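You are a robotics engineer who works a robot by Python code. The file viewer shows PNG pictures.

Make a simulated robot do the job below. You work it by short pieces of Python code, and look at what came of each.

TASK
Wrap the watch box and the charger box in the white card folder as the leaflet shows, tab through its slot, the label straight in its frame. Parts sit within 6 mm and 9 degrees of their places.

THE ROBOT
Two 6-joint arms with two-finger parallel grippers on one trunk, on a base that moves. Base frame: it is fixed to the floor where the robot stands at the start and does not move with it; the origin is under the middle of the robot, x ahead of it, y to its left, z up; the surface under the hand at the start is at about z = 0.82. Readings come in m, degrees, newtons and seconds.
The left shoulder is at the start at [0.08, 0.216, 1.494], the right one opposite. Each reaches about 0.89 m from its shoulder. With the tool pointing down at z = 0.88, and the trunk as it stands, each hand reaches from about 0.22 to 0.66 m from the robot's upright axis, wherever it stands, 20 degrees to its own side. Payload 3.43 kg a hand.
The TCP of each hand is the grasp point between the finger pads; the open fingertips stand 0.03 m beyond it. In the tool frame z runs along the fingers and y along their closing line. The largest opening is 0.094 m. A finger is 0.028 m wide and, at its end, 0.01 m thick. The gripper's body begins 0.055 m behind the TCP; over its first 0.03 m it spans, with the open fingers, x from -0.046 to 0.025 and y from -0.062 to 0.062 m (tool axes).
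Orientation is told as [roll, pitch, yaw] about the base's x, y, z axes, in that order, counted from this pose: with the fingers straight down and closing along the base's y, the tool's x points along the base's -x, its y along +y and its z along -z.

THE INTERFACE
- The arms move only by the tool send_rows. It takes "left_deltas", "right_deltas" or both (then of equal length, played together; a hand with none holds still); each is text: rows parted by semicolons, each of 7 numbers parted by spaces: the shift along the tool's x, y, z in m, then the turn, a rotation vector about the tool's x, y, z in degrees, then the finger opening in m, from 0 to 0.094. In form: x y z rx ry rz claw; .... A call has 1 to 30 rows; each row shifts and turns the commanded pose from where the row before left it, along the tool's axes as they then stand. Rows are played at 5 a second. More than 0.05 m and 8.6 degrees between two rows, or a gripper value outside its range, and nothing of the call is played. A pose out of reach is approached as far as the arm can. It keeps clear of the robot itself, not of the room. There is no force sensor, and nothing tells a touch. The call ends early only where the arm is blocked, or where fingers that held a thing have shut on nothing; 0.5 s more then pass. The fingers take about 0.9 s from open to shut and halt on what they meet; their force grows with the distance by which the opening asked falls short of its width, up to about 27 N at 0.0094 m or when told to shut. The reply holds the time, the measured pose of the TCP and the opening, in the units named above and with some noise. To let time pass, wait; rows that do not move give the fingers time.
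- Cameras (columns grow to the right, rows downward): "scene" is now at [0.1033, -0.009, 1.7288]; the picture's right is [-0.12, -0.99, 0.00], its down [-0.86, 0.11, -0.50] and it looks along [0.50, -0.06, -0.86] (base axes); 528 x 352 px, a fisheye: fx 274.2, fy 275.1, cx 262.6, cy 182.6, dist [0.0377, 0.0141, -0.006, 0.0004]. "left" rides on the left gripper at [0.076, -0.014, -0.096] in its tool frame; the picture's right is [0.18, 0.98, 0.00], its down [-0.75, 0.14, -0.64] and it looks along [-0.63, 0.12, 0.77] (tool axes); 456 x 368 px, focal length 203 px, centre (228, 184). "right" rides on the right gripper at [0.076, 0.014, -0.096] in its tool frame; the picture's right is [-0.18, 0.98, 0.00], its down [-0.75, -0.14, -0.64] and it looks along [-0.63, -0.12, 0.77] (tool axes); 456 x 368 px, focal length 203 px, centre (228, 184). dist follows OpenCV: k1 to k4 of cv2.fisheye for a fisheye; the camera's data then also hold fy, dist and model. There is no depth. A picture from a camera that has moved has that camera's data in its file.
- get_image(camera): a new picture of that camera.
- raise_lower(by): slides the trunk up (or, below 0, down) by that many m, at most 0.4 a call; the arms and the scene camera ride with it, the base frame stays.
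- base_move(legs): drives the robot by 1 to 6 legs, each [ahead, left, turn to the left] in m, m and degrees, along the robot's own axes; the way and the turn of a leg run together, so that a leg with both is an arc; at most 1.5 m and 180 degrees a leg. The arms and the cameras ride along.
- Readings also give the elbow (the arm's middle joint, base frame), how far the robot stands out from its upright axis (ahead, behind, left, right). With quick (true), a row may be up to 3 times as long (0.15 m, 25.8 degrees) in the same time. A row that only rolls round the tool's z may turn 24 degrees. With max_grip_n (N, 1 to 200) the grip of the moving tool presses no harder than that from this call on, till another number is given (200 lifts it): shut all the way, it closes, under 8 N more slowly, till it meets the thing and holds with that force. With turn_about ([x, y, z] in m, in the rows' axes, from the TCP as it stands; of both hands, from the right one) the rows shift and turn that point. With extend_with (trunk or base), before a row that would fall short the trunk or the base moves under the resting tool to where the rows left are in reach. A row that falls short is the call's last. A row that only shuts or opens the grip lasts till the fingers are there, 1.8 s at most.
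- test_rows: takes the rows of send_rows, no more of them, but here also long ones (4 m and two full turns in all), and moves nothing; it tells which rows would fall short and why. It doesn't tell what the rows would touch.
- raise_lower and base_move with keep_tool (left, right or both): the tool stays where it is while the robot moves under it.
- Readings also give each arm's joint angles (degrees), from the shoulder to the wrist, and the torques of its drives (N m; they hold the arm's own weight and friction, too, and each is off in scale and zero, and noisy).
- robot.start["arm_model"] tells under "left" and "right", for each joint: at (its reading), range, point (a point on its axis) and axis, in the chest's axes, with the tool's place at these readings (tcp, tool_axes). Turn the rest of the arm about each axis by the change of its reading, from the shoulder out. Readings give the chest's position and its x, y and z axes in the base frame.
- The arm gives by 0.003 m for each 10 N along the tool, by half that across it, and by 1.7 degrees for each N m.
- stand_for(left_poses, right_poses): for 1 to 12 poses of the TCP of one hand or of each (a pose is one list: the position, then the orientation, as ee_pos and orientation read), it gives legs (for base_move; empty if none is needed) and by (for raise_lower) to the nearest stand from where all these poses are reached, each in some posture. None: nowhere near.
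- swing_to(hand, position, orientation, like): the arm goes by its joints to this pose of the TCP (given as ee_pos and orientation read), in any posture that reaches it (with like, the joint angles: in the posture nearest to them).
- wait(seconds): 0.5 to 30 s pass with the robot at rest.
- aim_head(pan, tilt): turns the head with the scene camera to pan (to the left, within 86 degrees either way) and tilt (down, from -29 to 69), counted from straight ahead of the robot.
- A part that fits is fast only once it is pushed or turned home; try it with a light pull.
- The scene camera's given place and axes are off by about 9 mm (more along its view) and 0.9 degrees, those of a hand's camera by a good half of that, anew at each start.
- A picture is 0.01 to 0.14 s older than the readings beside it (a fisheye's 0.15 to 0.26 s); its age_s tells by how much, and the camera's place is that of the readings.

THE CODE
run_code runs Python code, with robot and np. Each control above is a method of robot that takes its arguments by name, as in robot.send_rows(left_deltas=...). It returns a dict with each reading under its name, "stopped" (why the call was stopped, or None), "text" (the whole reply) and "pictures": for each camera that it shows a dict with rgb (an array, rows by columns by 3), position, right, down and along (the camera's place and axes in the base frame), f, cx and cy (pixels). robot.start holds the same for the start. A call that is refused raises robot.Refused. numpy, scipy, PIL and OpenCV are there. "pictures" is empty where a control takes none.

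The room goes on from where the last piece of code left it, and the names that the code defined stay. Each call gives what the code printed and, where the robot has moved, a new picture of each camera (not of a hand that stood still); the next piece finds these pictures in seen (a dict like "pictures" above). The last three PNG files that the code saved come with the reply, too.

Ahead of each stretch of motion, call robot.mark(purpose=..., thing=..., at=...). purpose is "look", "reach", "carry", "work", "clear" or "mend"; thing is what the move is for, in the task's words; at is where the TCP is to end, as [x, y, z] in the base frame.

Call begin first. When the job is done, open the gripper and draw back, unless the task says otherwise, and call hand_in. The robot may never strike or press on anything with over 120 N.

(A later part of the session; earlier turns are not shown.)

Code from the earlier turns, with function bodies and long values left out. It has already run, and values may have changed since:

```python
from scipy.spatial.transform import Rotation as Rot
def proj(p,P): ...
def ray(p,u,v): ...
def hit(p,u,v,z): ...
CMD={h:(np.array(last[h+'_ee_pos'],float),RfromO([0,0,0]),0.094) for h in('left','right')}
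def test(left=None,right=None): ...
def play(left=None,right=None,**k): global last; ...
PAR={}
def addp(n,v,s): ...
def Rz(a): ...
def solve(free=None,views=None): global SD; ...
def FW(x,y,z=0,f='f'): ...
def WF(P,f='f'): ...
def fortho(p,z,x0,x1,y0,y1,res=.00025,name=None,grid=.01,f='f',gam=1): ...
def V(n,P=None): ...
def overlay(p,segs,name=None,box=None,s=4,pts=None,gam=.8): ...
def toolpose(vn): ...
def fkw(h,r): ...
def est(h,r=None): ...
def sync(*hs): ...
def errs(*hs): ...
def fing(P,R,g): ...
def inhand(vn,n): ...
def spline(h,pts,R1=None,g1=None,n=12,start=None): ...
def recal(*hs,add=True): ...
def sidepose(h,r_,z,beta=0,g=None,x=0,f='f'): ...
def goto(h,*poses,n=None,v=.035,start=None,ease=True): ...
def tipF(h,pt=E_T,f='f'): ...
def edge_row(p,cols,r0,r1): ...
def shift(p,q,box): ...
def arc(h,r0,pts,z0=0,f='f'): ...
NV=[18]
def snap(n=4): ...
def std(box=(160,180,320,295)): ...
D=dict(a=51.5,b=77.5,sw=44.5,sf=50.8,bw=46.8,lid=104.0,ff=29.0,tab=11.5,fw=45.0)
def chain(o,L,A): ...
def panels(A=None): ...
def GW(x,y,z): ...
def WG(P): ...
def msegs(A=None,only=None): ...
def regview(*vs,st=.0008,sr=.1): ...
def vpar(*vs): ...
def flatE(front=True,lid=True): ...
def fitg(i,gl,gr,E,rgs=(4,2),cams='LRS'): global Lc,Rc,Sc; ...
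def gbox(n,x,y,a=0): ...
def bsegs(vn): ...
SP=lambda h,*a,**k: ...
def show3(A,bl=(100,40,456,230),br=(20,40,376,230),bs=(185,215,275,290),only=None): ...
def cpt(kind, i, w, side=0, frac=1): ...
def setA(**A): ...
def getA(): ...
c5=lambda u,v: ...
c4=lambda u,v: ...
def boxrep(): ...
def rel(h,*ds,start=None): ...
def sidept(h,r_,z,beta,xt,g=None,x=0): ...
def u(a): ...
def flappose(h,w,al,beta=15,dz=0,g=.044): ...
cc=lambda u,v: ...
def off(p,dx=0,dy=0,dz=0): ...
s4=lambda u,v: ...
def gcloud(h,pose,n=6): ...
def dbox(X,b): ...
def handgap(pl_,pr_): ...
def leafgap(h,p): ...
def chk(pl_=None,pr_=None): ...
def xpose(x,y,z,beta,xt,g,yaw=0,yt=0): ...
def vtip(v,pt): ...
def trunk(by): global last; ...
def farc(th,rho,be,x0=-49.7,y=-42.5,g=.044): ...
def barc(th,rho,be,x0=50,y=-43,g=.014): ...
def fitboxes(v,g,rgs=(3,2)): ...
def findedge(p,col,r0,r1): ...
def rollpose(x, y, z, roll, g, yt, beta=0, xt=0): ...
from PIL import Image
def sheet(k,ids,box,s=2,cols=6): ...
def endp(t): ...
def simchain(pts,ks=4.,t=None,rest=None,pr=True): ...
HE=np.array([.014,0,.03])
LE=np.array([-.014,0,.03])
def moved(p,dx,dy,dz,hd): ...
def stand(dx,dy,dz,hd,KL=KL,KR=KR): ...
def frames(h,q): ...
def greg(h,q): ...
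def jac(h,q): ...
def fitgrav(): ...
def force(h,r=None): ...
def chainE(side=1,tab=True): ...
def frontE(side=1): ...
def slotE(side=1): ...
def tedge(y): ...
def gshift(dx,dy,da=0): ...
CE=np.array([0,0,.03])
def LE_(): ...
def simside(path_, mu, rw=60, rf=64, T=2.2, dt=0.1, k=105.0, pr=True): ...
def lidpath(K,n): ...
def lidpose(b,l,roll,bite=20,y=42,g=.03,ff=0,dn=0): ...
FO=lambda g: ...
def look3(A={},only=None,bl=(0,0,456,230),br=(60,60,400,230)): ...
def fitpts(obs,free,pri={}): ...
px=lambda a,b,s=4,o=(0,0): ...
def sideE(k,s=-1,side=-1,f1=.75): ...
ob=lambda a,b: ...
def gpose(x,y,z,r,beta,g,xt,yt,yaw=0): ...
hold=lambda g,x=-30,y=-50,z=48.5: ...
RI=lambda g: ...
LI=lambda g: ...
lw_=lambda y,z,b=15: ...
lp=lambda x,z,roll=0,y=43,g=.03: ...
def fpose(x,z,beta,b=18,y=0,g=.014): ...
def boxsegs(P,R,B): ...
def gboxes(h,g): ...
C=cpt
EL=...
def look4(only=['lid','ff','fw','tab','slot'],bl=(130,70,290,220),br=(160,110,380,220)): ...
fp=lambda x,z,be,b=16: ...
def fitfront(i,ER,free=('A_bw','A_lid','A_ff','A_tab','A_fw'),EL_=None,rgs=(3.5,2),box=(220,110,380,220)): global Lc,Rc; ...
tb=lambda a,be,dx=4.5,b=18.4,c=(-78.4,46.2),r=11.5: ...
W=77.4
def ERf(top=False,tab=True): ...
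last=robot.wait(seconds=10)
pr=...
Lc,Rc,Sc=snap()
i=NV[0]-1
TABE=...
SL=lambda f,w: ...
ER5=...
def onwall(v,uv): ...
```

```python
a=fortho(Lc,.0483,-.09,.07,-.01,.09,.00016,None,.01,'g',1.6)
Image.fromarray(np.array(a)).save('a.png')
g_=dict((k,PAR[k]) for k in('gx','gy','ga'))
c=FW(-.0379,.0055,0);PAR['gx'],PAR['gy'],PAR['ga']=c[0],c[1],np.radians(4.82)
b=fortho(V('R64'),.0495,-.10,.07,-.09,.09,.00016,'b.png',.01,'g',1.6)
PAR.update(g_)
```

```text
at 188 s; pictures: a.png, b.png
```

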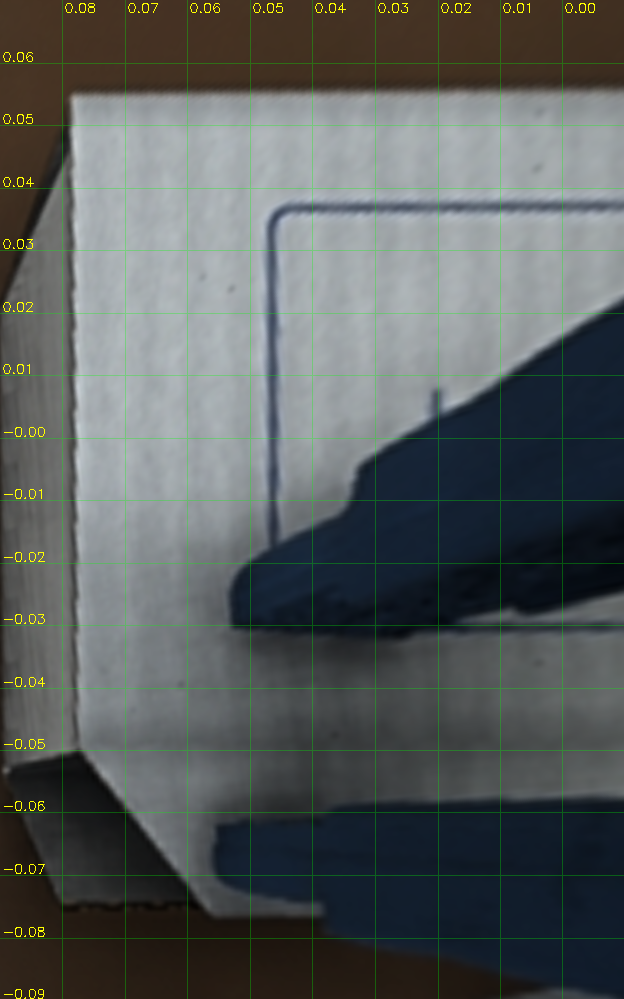

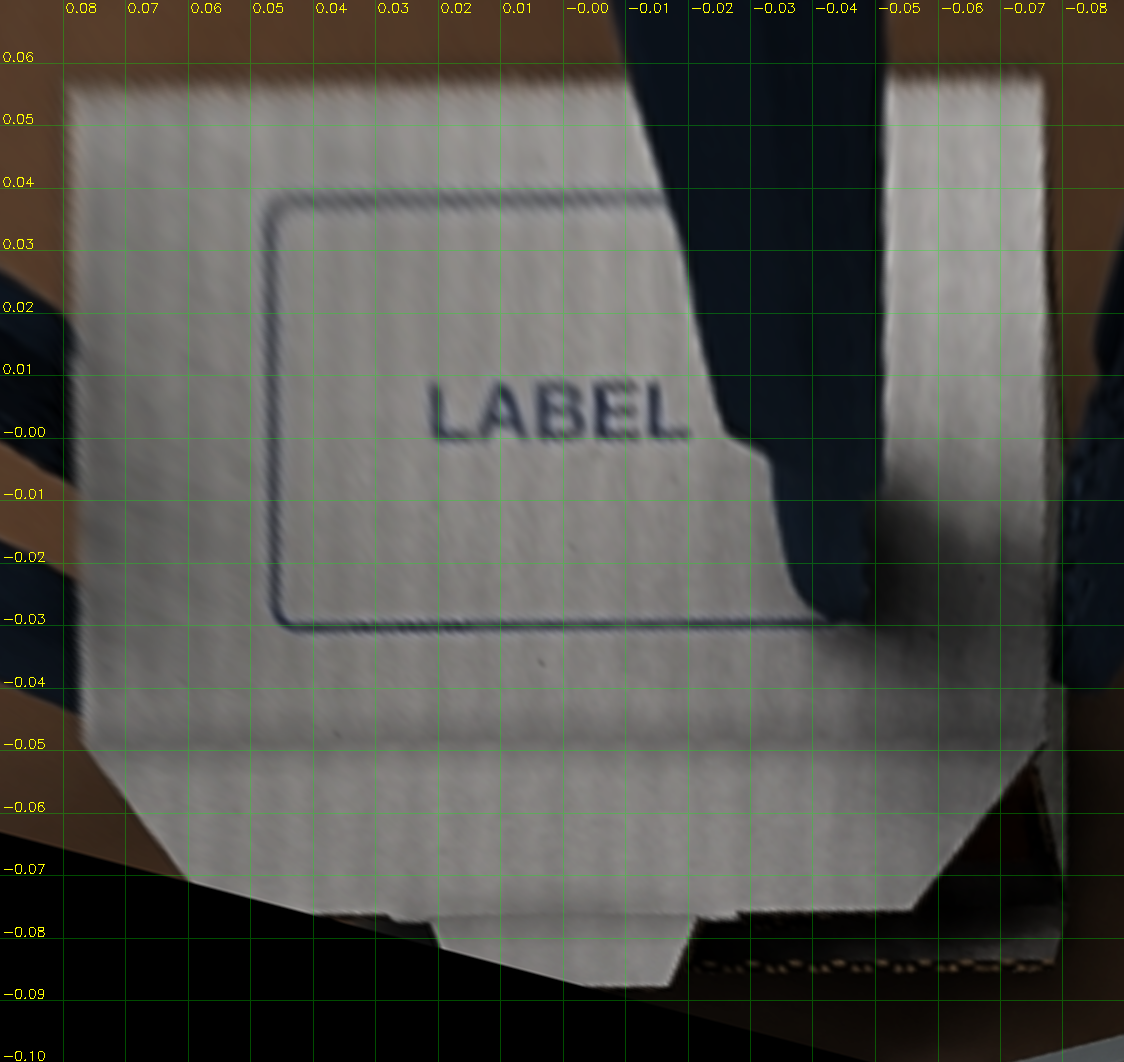

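```python
for k,v in(('ff',27),('tab',12),('lid',104.5)): D[k]=v;addp('D_'+k,v/1000,.0007)
D['bw']=47;addp('D_bw',.047,.001)
ELb=[(C('b',1,W,-1,0),C('b',1,W,-1)),(C('b',0,W,-1),C('b',0,-20,-1)),(C('b',2,W,-1,0),C('b',2,56,-1)),(C('b',2,56,-1),C('b',2,38,-1)),(C('l',0,-49,-1,0),C('l',0,49,-1,0))]
fitfront(73,ER5,('gx','gy','ga','A_bw','A_lid','A_ff','A_tab','A_fw','D_bw','D_ff','D_tab','D_lid'),ELb+[(C('f',0,W,1,.05),C('f',0,W,1))],rgs=(3,1.5),box=(230,90,456,220));print(WF(GW(0,0,0))*1000,np.degrees(PAR['ga']),np.degrees(SD['A_tab']))
print({k:round(PAR[k]*1000,1) for k in PAR if k.startswith('D_')})
for p in((513,94),(1083,160)): print('base corner',WG(hit(Lc,*px(*p,5,(130,70)),PAR['zt']+.0008)).round(1))
overlay(Lc,[],'c.png',(215,75,400,140),9,gam=.7)
```

```text
cost 32.5 n 384
cost 32.5 n 388
{'lw': 90.0, 'lf': 90.0, 'rw': 90.0, 'rf': 90.0, 'fw': 57.1, 'bw': 83.5, 'lid': 96.7, 'ff': 1.4, 'tab': 75.5}
crease [-48.3  -0.   46.8] flap end [-76.    0.   46.1] tab tip [-78.3  -9.   34.2] L [-71.1  42.7  48.1] R [-67.8 -82.1  26. ]
tab tip in right tool [-14.4  73.1  16. ]
[-34.0696   8.5491   0.    ] 9.057766801593289 3.6449604868189756
{'D_a': 51.5, 'D_b': np.float64(77.2), 'D_sw': np.float64(43.9), 'D_sf': np.float64(50.6), 'D_bw': np.float64(47.5), 'D_lid': np.float64(105.2), 'D_ff': np.float64(27.7), 'D_tab': np.float64(12.5), 'D_fw': 45.0}
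base corner [-49.   77.    0.8]
base corner [51.5 77.7  0.8]
at 188 s; pictures: a.png, b.png, c.png
```

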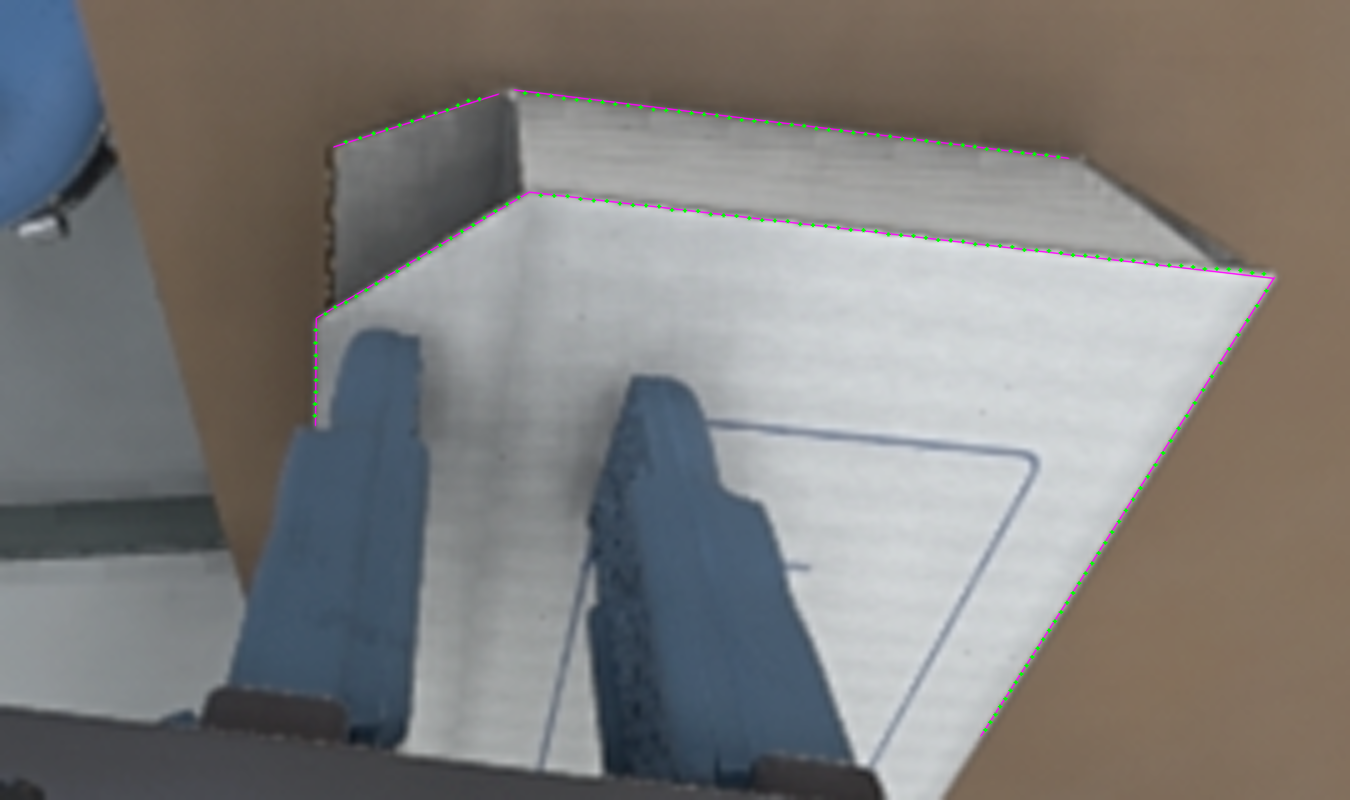

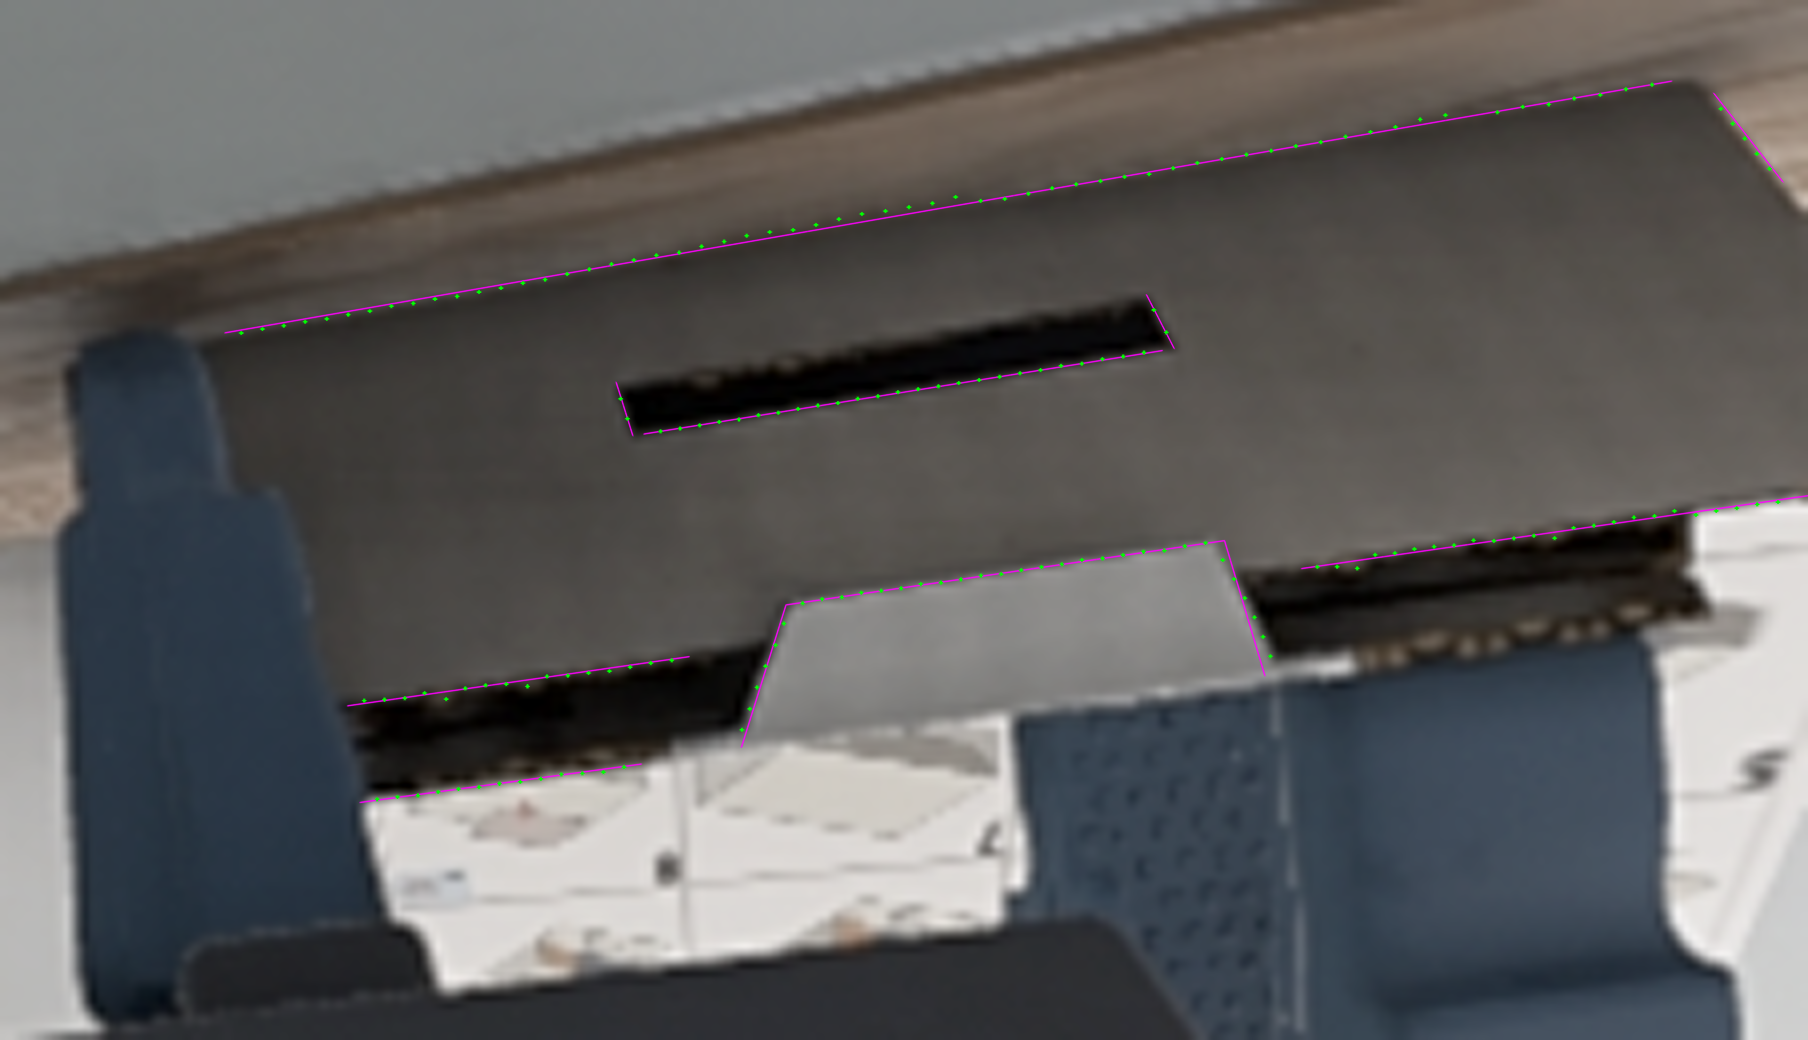

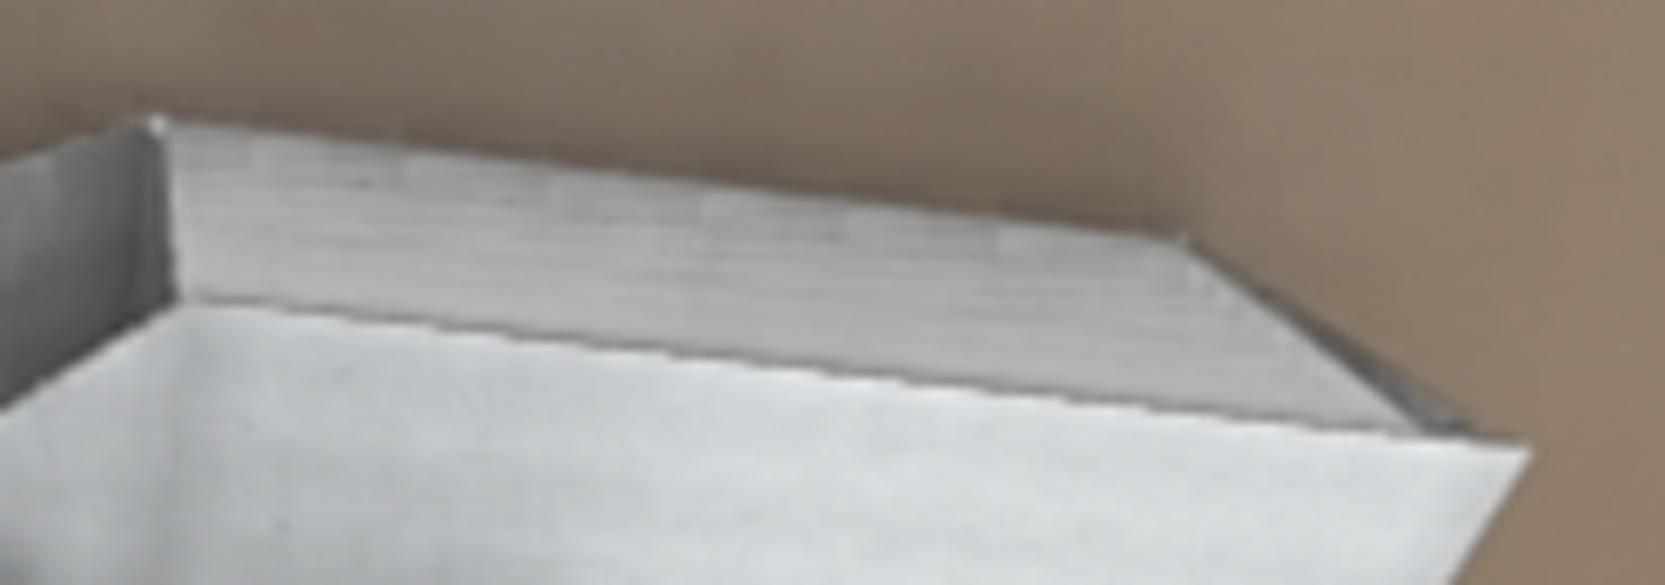

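```python
import inspect
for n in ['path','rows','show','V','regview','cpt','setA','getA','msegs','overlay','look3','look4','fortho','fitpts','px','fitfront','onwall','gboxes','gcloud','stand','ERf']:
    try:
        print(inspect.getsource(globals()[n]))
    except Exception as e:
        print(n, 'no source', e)
print(PAR)
print('LE',LE,'HE',HE,'CE',CE,'FO',FO(.03))
print(ELb,ER5,TABE,SL)
```

```text
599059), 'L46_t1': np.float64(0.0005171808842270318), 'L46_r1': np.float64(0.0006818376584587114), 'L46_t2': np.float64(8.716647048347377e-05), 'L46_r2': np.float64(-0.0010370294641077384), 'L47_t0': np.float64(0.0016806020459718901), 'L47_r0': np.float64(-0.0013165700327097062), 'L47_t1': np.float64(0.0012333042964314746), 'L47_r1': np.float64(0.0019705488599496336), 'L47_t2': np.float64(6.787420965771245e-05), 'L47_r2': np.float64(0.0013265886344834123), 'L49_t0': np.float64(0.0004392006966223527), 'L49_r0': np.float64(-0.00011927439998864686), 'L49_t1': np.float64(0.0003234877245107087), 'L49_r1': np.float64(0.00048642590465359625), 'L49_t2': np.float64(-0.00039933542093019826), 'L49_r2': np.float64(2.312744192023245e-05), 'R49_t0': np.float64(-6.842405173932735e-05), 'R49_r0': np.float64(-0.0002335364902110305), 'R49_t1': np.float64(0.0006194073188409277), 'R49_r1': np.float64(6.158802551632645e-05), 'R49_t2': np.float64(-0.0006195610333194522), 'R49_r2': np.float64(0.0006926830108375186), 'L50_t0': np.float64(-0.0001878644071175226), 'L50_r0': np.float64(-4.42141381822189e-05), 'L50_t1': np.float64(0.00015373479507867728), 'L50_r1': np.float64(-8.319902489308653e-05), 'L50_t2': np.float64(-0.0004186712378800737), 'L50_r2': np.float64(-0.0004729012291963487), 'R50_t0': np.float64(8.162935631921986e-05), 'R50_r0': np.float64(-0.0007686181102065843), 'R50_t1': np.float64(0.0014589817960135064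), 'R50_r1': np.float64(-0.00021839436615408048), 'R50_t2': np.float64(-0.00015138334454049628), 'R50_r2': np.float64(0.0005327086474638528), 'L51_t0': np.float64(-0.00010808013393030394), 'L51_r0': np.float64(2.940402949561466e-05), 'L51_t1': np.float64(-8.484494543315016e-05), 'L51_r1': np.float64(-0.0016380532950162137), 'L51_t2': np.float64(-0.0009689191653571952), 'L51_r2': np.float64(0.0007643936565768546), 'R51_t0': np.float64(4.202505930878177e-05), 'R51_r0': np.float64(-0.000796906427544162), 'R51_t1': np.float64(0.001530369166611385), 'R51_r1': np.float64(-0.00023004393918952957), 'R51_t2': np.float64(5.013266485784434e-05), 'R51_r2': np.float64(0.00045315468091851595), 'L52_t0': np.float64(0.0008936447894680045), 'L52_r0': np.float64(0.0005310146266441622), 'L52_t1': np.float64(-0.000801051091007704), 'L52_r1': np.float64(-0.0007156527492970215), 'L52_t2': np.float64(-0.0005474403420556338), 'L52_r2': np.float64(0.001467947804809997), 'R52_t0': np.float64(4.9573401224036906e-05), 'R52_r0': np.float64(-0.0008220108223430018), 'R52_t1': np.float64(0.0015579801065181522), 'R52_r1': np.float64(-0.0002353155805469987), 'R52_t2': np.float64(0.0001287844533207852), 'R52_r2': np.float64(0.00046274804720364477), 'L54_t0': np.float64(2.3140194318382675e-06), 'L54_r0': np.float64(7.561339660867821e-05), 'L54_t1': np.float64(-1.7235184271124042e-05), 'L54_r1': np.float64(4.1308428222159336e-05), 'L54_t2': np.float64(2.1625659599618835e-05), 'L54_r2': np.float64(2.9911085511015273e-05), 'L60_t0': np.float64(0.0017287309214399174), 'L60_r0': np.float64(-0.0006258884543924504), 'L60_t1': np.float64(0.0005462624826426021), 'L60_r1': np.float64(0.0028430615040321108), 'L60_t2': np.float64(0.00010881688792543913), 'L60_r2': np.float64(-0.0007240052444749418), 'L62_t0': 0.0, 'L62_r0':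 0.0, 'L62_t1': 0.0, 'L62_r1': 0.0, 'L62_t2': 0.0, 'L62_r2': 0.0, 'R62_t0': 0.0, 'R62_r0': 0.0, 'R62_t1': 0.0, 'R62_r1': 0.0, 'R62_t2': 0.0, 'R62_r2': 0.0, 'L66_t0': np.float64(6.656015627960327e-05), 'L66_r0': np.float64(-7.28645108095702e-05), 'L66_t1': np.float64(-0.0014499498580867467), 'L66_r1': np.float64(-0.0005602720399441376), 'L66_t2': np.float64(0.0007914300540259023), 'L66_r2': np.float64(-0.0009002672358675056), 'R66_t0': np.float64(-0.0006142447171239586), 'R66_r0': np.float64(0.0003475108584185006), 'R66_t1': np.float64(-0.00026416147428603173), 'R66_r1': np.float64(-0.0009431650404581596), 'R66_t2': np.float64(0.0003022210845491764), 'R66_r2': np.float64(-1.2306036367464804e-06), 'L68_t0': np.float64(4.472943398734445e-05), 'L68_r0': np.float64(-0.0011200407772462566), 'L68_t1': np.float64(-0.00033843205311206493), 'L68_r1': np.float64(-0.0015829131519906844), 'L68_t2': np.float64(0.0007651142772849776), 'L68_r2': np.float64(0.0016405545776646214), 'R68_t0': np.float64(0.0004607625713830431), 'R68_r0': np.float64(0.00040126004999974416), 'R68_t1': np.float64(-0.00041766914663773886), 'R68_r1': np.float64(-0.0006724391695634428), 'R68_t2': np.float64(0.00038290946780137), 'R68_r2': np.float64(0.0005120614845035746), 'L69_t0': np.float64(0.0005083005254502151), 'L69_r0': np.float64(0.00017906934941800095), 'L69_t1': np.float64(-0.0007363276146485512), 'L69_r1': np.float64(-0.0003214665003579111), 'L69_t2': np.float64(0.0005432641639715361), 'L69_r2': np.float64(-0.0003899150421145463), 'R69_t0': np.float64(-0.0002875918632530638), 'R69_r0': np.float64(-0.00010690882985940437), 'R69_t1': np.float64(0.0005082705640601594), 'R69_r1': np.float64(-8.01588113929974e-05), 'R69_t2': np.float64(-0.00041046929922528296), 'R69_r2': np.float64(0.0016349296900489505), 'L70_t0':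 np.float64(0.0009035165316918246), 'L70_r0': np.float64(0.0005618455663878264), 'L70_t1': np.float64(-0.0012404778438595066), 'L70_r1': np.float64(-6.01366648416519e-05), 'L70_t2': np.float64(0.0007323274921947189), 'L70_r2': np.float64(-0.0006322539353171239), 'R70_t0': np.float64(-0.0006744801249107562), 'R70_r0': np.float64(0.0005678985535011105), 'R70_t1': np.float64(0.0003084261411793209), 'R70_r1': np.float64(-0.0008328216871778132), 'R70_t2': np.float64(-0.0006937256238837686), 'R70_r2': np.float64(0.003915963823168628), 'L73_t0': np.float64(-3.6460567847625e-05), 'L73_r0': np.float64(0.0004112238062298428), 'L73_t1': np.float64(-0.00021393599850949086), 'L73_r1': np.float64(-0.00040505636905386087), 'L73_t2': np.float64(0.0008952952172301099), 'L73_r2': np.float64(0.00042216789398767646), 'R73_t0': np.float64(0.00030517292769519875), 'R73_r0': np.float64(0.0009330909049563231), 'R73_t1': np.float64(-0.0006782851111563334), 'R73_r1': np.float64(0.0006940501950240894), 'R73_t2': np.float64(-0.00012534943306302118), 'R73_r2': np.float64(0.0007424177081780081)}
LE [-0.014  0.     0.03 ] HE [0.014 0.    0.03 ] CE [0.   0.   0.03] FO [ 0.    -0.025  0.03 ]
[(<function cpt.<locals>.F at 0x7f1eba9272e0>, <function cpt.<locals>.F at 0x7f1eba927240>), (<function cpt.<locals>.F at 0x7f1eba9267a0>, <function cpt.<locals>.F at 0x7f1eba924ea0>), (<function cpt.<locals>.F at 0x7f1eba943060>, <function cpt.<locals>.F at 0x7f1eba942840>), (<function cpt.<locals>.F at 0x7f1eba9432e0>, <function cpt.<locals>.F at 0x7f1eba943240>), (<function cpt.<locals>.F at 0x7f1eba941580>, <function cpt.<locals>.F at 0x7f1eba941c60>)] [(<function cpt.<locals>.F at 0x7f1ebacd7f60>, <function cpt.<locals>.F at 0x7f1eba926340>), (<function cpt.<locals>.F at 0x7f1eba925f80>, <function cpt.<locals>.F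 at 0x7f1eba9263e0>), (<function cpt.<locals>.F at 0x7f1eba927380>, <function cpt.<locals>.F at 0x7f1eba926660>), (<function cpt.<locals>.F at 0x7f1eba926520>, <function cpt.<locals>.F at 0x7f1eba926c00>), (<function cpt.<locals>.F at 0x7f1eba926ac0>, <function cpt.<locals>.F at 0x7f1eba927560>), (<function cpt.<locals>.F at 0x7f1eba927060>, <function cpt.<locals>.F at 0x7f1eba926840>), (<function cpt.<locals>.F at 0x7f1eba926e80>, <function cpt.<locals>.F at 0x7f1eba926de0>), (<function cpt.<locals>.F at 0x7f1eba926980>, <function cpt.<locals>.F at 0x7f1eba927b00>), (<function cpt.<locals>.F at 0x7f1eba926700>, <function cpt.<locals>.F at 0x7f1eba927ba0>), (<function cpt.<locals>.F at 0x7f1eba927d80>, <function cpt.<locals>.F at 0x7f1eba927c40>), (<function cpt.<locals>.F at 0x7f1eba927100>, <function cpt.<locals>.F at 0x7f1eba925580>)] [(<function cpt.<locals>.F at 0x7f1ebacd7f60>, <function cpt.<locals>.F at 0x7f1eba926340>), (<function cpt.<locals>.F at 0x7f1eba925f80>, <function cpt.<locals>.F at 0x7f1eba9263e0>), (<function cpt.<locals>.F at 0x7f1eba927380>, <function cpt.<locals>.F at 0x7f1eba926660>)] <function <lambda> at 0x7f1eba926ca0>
at 188 s; pictures: none, as the robot has not moved
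```

```python
import re
print({k:round(float(v),4) for k,v in PAR.items() if not re.match(r'[LRS]\d+_',k) and not re.search(r'\d\d',k)})
print(getA(73))
```

```text
{'scene_t0': 0.0028, 'scene_r0': 0.0169, 'scene_t1': -0.0001, 'scene_r1': -0.0015, 'scene_t2': 0.0141, 'scene_r2': -0.0038, 'left_t0': -0.0038, 'left_r0': 0.0035, 'left_t1': 0.0005, 'left_r1': 0.0054, 'left_t2': -0.0099, 'left_r2': 0.0004, 'right_t0': -0.0013, 'right_r0': -0.0087, 'right_t1': 0.0012, 'right_r1': -0.0055, 'right_t2': -0.0033, 'right_r2': -0.0032, 'tw': 0.0133, 'tz': 0.0298, 'tg': 0.0478, 'zt': 0.8204, 'fx': 0.4968, 'fy': 0.0944, 'fa': 0.0913, 'a': 0.0518, 'b': 0.0775, 'sw': 0.0445, 'sf': 0.0508, 'swh': 0.0497, 'sfh': 0.0417, 'bw': 0.0471, 'lid': 0.1041, 'ff': 0.0286, 'ffh': 0.0564, 'lh': 0.0785, 'tab': 0.01, 'tbh': 0.02, 'tbh2': 0.017, 'fw': 0.0448, 'sl0': 0.014, 'sl1': 0.0204, 'slh': 0.0244, 'ct': 0.0014, 'Wx': 0.6685, 'Wy': -0.3272, 'Wa': 0.2317, 'Wl': 0.0785, 'Ww': 0.0812, 'Wh': 0.0398, 'Cx': 0.8888, 'Cy': 0.0173, 'Ca': -0.1763, 'Cl': 0.0801, 'Cw': 0.0497, 'Ch': 0.0386, 'od_x': 0.0, 'od_y': 0.0006, 'od_r': -0.0018, 'gx': 0.4621, 'gy': 0.0998, 'ga': 0.1581, 'Ux': 0.4581, 'Uy': 0.1257, 'Ua': 0.083, 'Uz': 0.0015, 'Kx': 0.4641, 'Ky': 0.0515, 'Ka': 0.083, 'Kz': 0.0015, 'A_lw': 1.5708, 'A_lf': 1.5708, 'A_rw': 1.5708, 'A_rf': 1.5708, 'A_fw': 0.996, 'A_bw': 1.4573, 'A_lid': 1.6872, 'A_ff': 0.0249, 'A_tab': 1.3176, 'D_a': 0.0515, 'D_b': 0.0772, 'D_sw': 0.0439, 'D_sf': 0.0506, 'D_bw': 0.0475, 'D_lid': 0.1052, 'D_ff': 0.0277, 'D_tab': 0.0125, 'D_fw': 0.045, 'th': 0.0018, 'hz': 0.0004}
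Traceback (most recent call last):
  File "code131", line 3, in <module>
    print(getA(73))
          ~~~~^^^^
TypeError: getA() takes 0 positional arguments but 1 was given
at 188 s; pictures: none, as the robot has not moved
```

```python
Lc,Rc,Sc=V('L73'),V('R73'),V('S73')
overlay(Lc,[],'a.png',None,3);overlay(Rc,[],'b.png',None,3)
u=proj(Sc,GW(0,0,30));print(u)
overlay(Sc,[],'c.png',(int(u[0])-80,int(u[1])-70,int(u[0])+100,int(u[1])+90),6)
print(getA(),gboxes('left',.03).round(3).tolist())
print(last['text'])
```

```text
[240.7323 207.8578]
{'lw': 90.0, 'lf': 90.0, 'rw': 90.0, 'rf': 90.0, 'fw': 57.1, 'bw': 83.5, 'lid': 96.7, 'ff': 1.4, 'tab': 75.5} [[[-0.028, 0.027], [-0.055, 0.055], [-0.115, -0.055]], [[-0.042, 0.042], [-0.042, 0.042], [-0.25, -0.115]], [[0.06, 0.1], [-0.032, 0.004], [-0.125, -0.082]], [[0.025, 0.08], [-0.026, 0.002], [-0.135, -0.105]], [[-0.014, 0.014], [0.015, 0.025], [0.003, 0.03]], [[-0.015, 0.015], [0.013, 0.03], [-0.055, 0.003]], [[-0.014, 0.014], [-0.025, -0.015], [0.003, 0.03]], [[-0.015, 0.015], [-0.03, -0.013], [-0.055, 0.003]], [[-0.046, -0.02], [-0.022, 0.022], [-0.1, -0.055]]]
time: 188.3
left_ee_pos: [0.409, 0.1338, 0.899]
left_orientation: [0.5, 0.0, -84.9]
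left_finger_gap: 0.0298
left_joint angles: [-24.6, 8.8, 0.0, 91.6, -0.2, -100.0, -60.2]
left_joint torques: [0.05, 7.53, 0.43, 3.23, 0.17, 0.81, -0.14]
left_elbow: [0.1219, 0.2644, 1.081]
right_ee_pos: [0.3757, 0.0019, 0.8498]
right_orientation: [0.5, -56.0, 8.7]
right_finger_gap: 0.014
right_joint angles: [-30.2, -21.0, 0.0, 95.9, -41.1, -26.6, 50.2]
right_joint torques: [0.67, 3.59, -0.7, 7.75, -0.22, 0.9, -0.08]
right_elbow: [-0.0486, -0.173, 1.0837]
left joints allow a turn about the tool's z of: [110.0, -230.0]
right joints allow a turn about the tool's z of: [120.0, -220.0]
trunk travel left (down, up): [-0.766, 0.074]
robot x, y, heading: [-0.0459, 0.0886, -0.4]
stands out: [0.504, 0.395, 0.372, 0.373]
chest position: [-0.0469, 0.0908, 1.4345]
chest axes: [[1.0, -0.0046, 0.0016], [0.0046, 1.0, -0.0001], [-0.0016, 0.0001, 1.0]]
head pan, tilt: [-7.0, 59.8]
at 188 s; pictures: a.png, b.png, c.png
```

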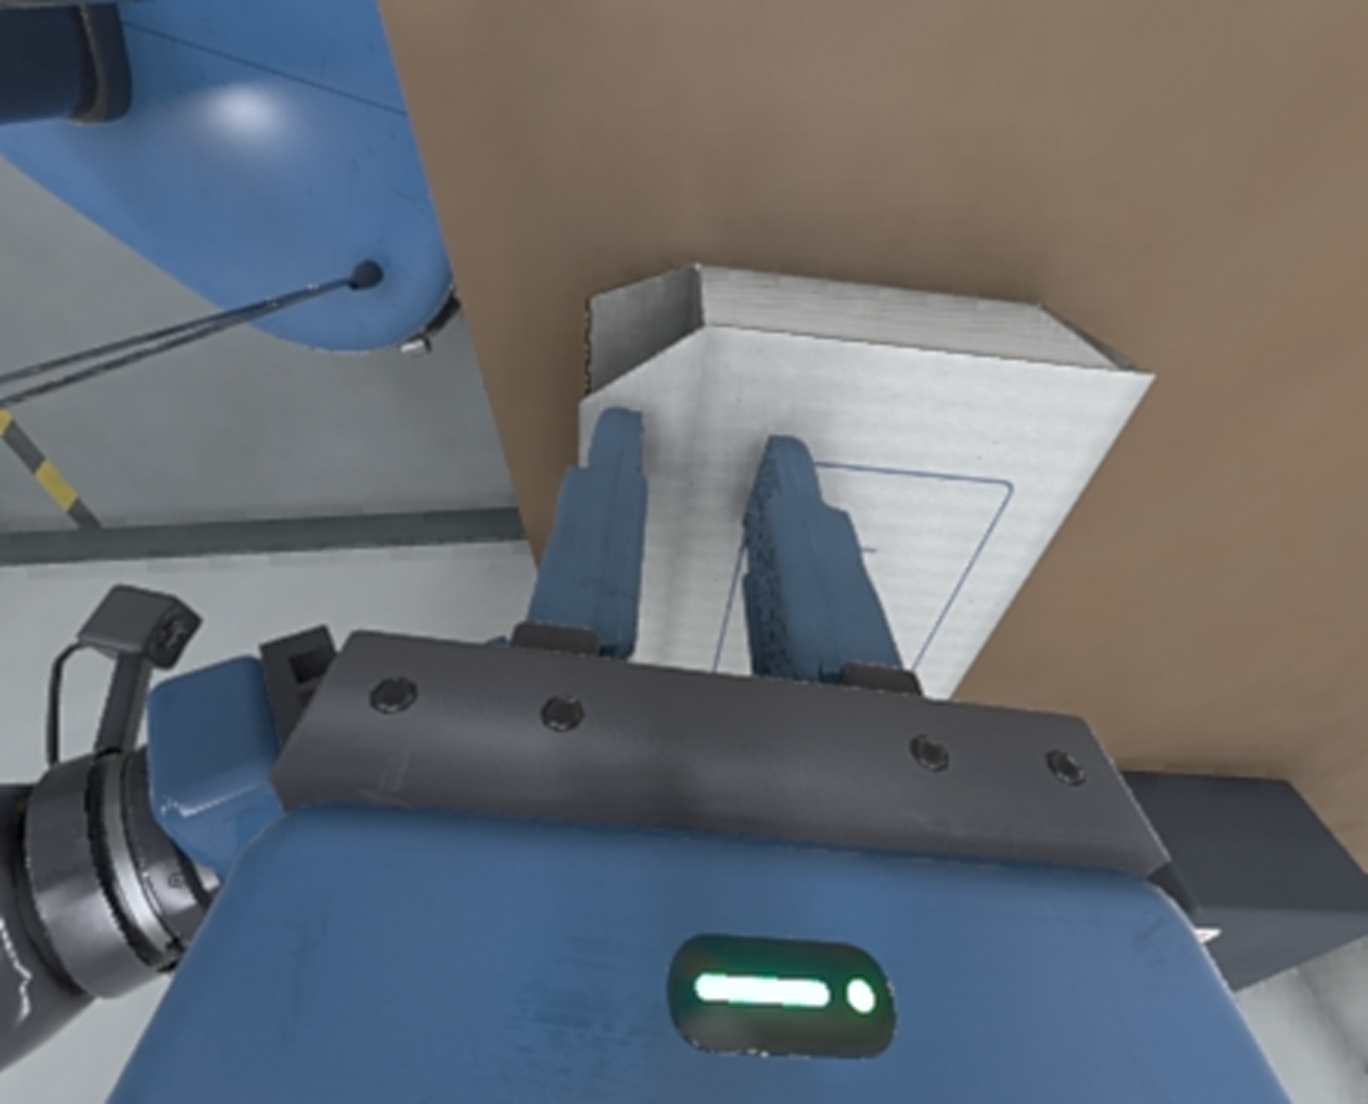

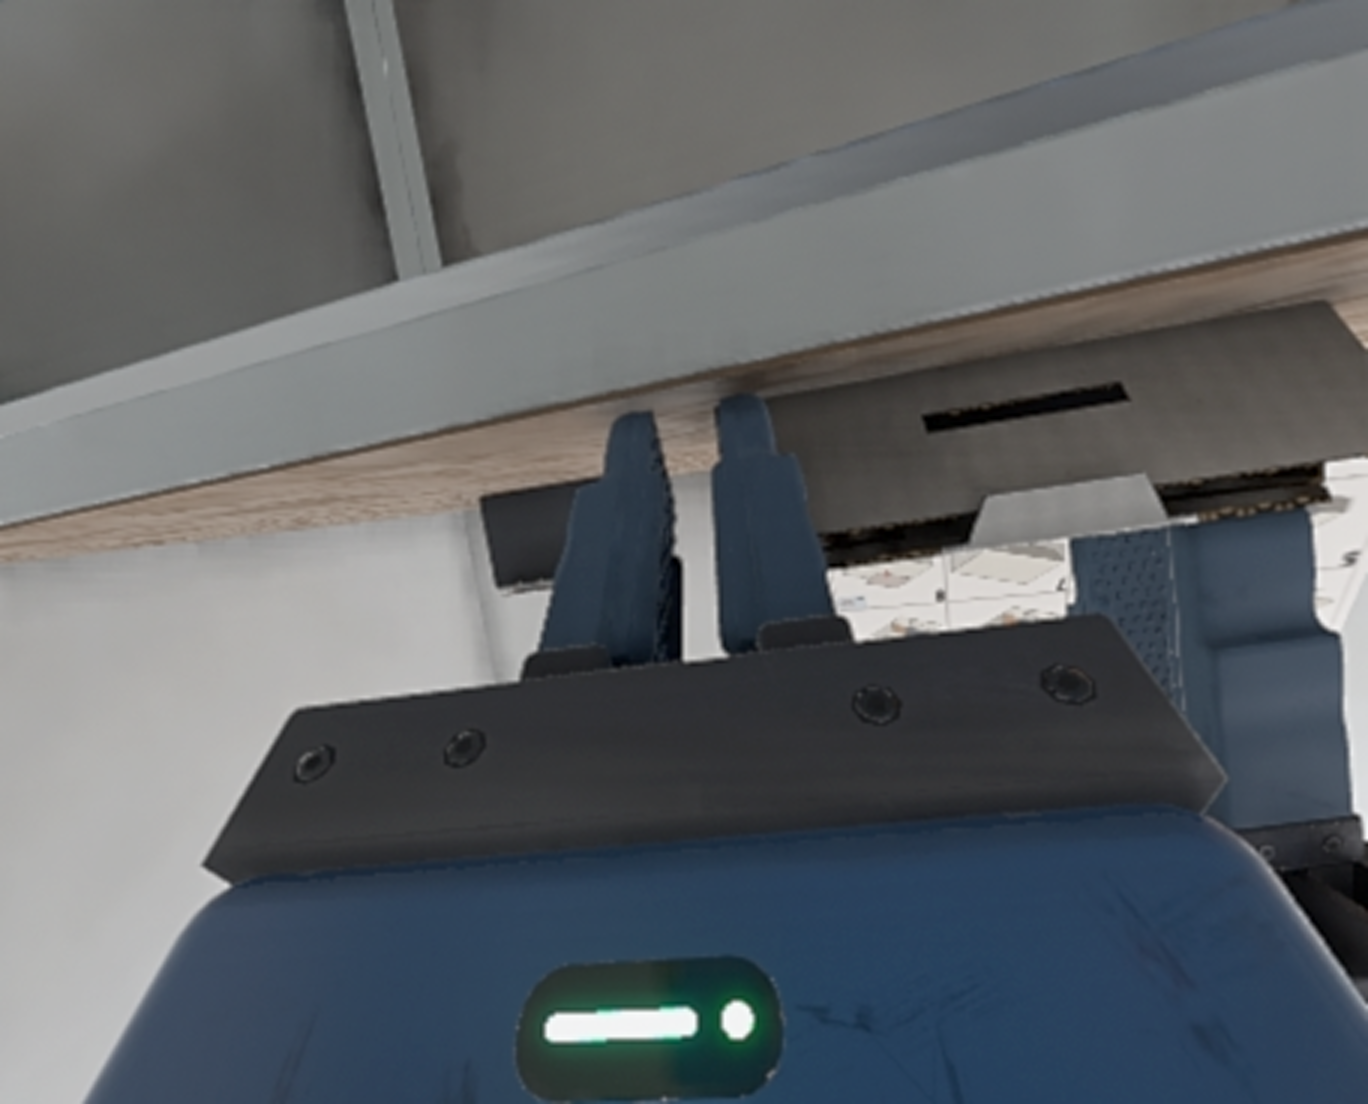

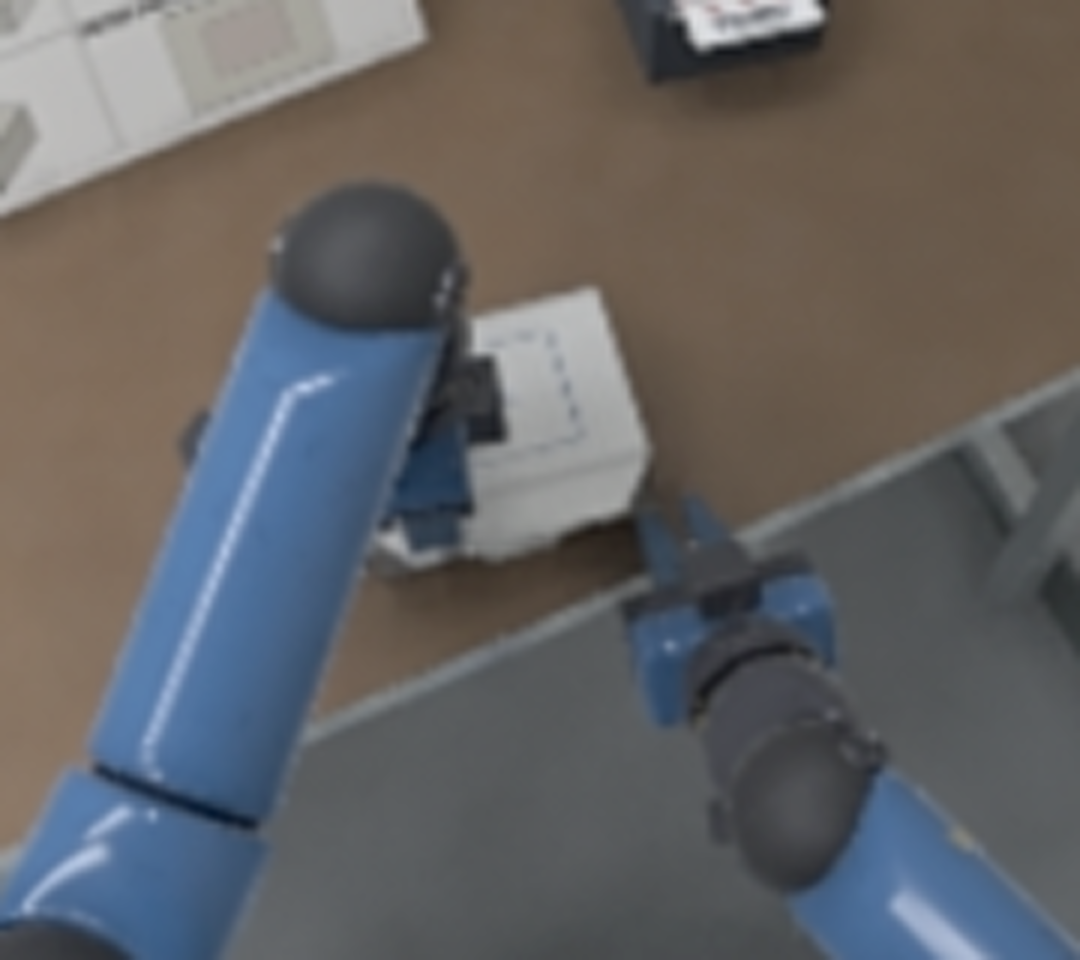

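```python
pl_=rel('left',(0,0,-2),(0.5,0,-2))
g=.014
pr_=[xpose(x,-84,z,56,-14,g) for x,z in[(-65,26.8),(-62.5,28),(-59,29.3),(-55.5,30.2),(-52.5,30.6),(-50.5,30.8)]]
robot.mark(purpose='work',thing='front wall of the folder',at=pr_[-1][0].tolist())
r=play(pl_,pr_);print(force('left'),force('right'))
Lc,Rc,Sc=snap();print(tipF('left',FO(.03),'g'),tipF('right',LE,'g'))
setA(fw=88);look3({},['lid','ff','fw','tab','slot'],bl=(130,60,400,230),br=(200,80,456,220))
```

```text
left [0.409  0.1336 0.8987] [  0.9   0.  -84.9] gap 0.0298 | err mm [-0.6 -1.1 10.3] deg [ 0.08 -0.9   0.17]
   q [-24.7   8.7   0.   91.5  -0.4 -99.6 -60. ] tq [-0.96  4.45  0.19  0.47  0.83  0.78 -0.09]
right [0.3931 0.0055 0.8558] [  0.4 -56.1   8.7] gap 0.0141 | err mm [-0.   1.7 -0.6] deg [ 0.24 -0.06 -0.03]
   q [-28.5 -18.8   0.   95.3 -36.7 -26.8  44.9] tq [ 1.25  5.63 -0.82  8.66 -0.36  1.23 -0.12]
t 189.9 stopped None chest [-0.0483  0.0911  1.4349]
[  0.6  -4.9 -22.3] [ 1.8  5.5 -0.6]
views 74
(array([-71.2,  43. ,  47.9]), array([-71.2,  44.5,  38. ])) (array([-50.7, -82.2,  30.8]), array([-50.5, -84. ,  30.8]))
at 190 s; pictures: scene, right, a.png, b.png
```

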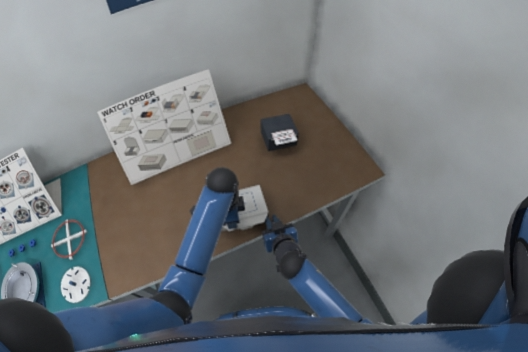

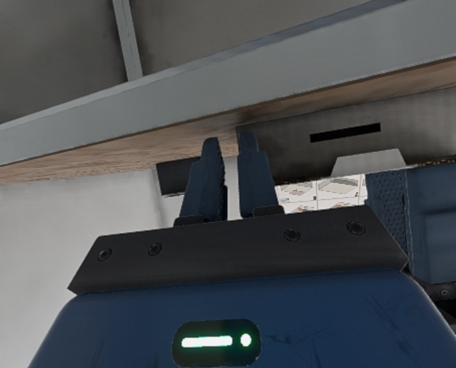

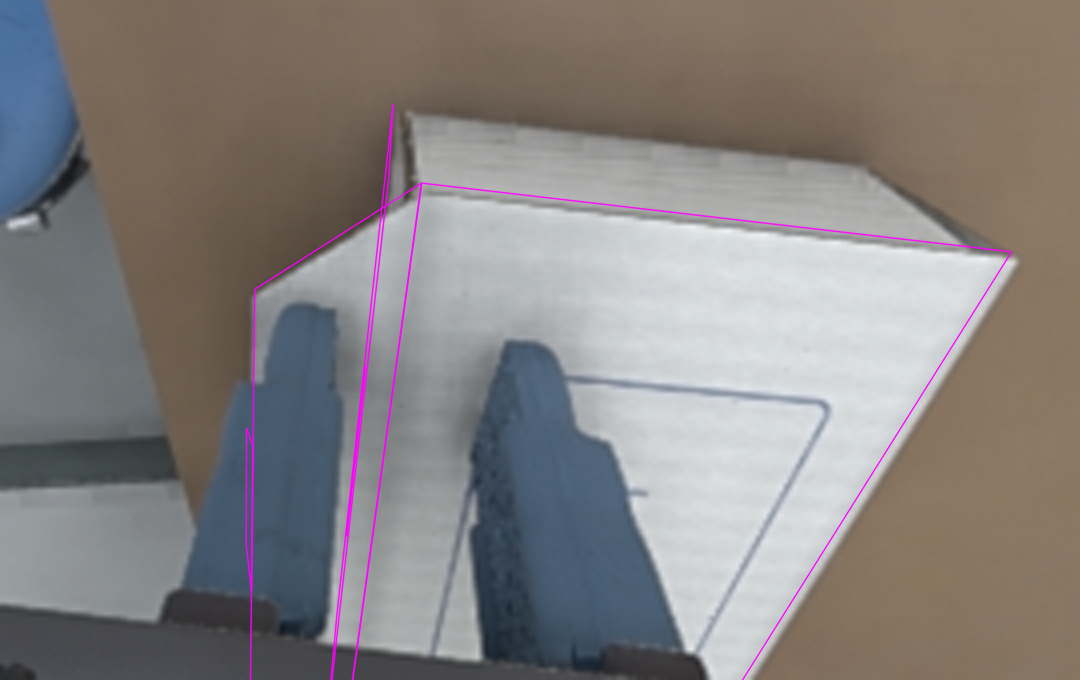

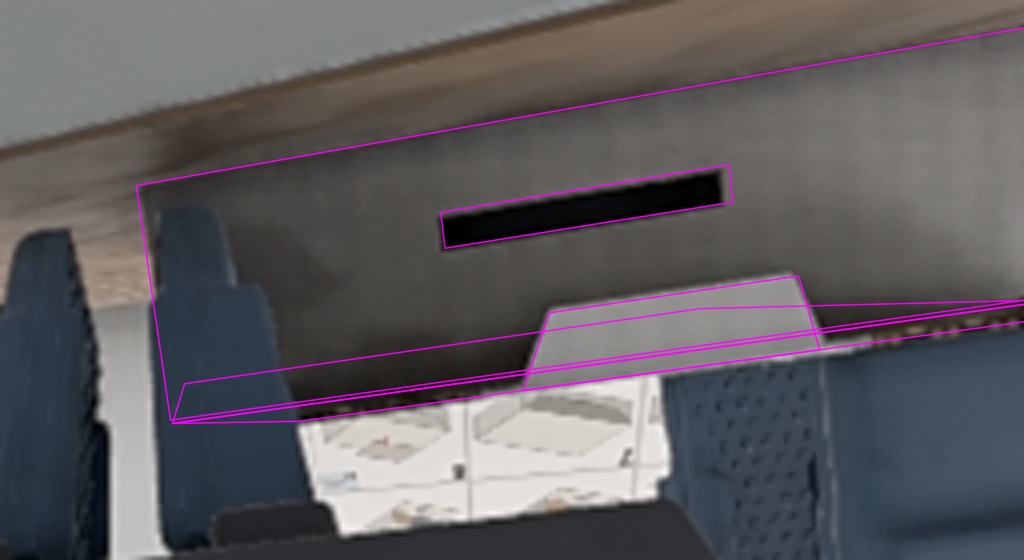

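```python
def lroll(p,a,pt=np.array([0,.015,.03])):
    P,R,g=p;Q=Rot.from_rotvec(Rz(PAR['ga'])@np.array([0,-np.radians(a),0])).as_matrix();c=P+R@pt
    return (c+Q@(P-c),Q@R,g)
L0_=CMD['left'];Lr=lroll(L0_,14);La=off(Lr,0,-1.5,10)
print(WG(La[0]+La[1]@FO(.03)).round(1))
for beta in(40,45,50,56):
    for y in(-10,-15,-25,-35):
        print(beta,y,[handgap(La,fpose(x,z,beta,7,y,.04)) for x,z in[(-80,48),(-74,37),(-69,29)]])
test(left=[Lr])
print(robot.start['arm_model']['left'].keys() if isinstance(robot.start['arm_model']['left'],dict) else '')
```

```text
[-70.   43.   38.3]
40 -10 [-3, -2, 0]
40 -15 [-1, -2, 0]
40 -25 [-2, -2, 0]
40 -35 [-3, -2, 0]
45 -10 [4, 4, 5]
45 -15 [4, 6, 8]
45 -25 [4, 6, 8]
45 -35 [4, 6, 8]
50 -10 [5, 5, 5]
50 -15 [10, 10, 10]
50 -25 [10, 14, 17]
50 -35 [10, 14, 17]
56 -10 [6, 7, 10]
56 -15 [11, 11, 13]
56 -25 [18, 21, 22]
56 -35 [18, 22, 26]
every row is in reach
dict_keys(['at', 'range', 'point', 'axis', 'slides', 'tcp', 'tool_axes'])
at 190 s; pictures: scene
```

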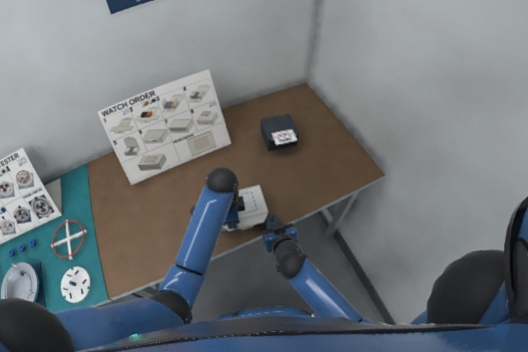

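```python
pl_=[off(lroll(L0_,a),0,0,dz) for a,dz in[(2.5,0),(7,.3),(11.5,.7),(14.5,1)]]
robot.mark(purpose='work',thing='front flap of the folder',at=pl_[-1][0].tolist())
r=play(pl_);print(force('left'),force('right'))
Lc,Rc,Sc=snap();print(tipF('left',FO(.03),'g'),tipF('right',LE,'g'))
setA(fw=90,ff=25);look3({},['lid','ff','fw','tab','slot'],bl=(130,60,400,230),br=(200,80,456,220))
```

```text
left [0.4031 0.1316 0.8942] [ 14.9   0.9 -84.9] gap 0.0302 | err mm [ 0.4 -2.   9.5] deg [-0.09 -0.45  0.03]
   q [-29.8   1.3   0.   98.6  -9.3 -88.3 -55.7] tq [-0.7   2.53  0.25  0.86  0.8   0.18  0.03]
t 191.2 stopped None chest [-0.0478  0.0908  1.4338]
[  1.6  -3.2 -20. ] [-1.7  5.6 -0.2]
views 75
(array([-70.6,  42.2,  38. ]), array([-70. ,  44.5,  29. ])) (array([-50. , -82.5,  30.9]), array([-50.5, -84. ,  30.8]))
at 191 s; pictures: scene, left, a.png, b.png
```

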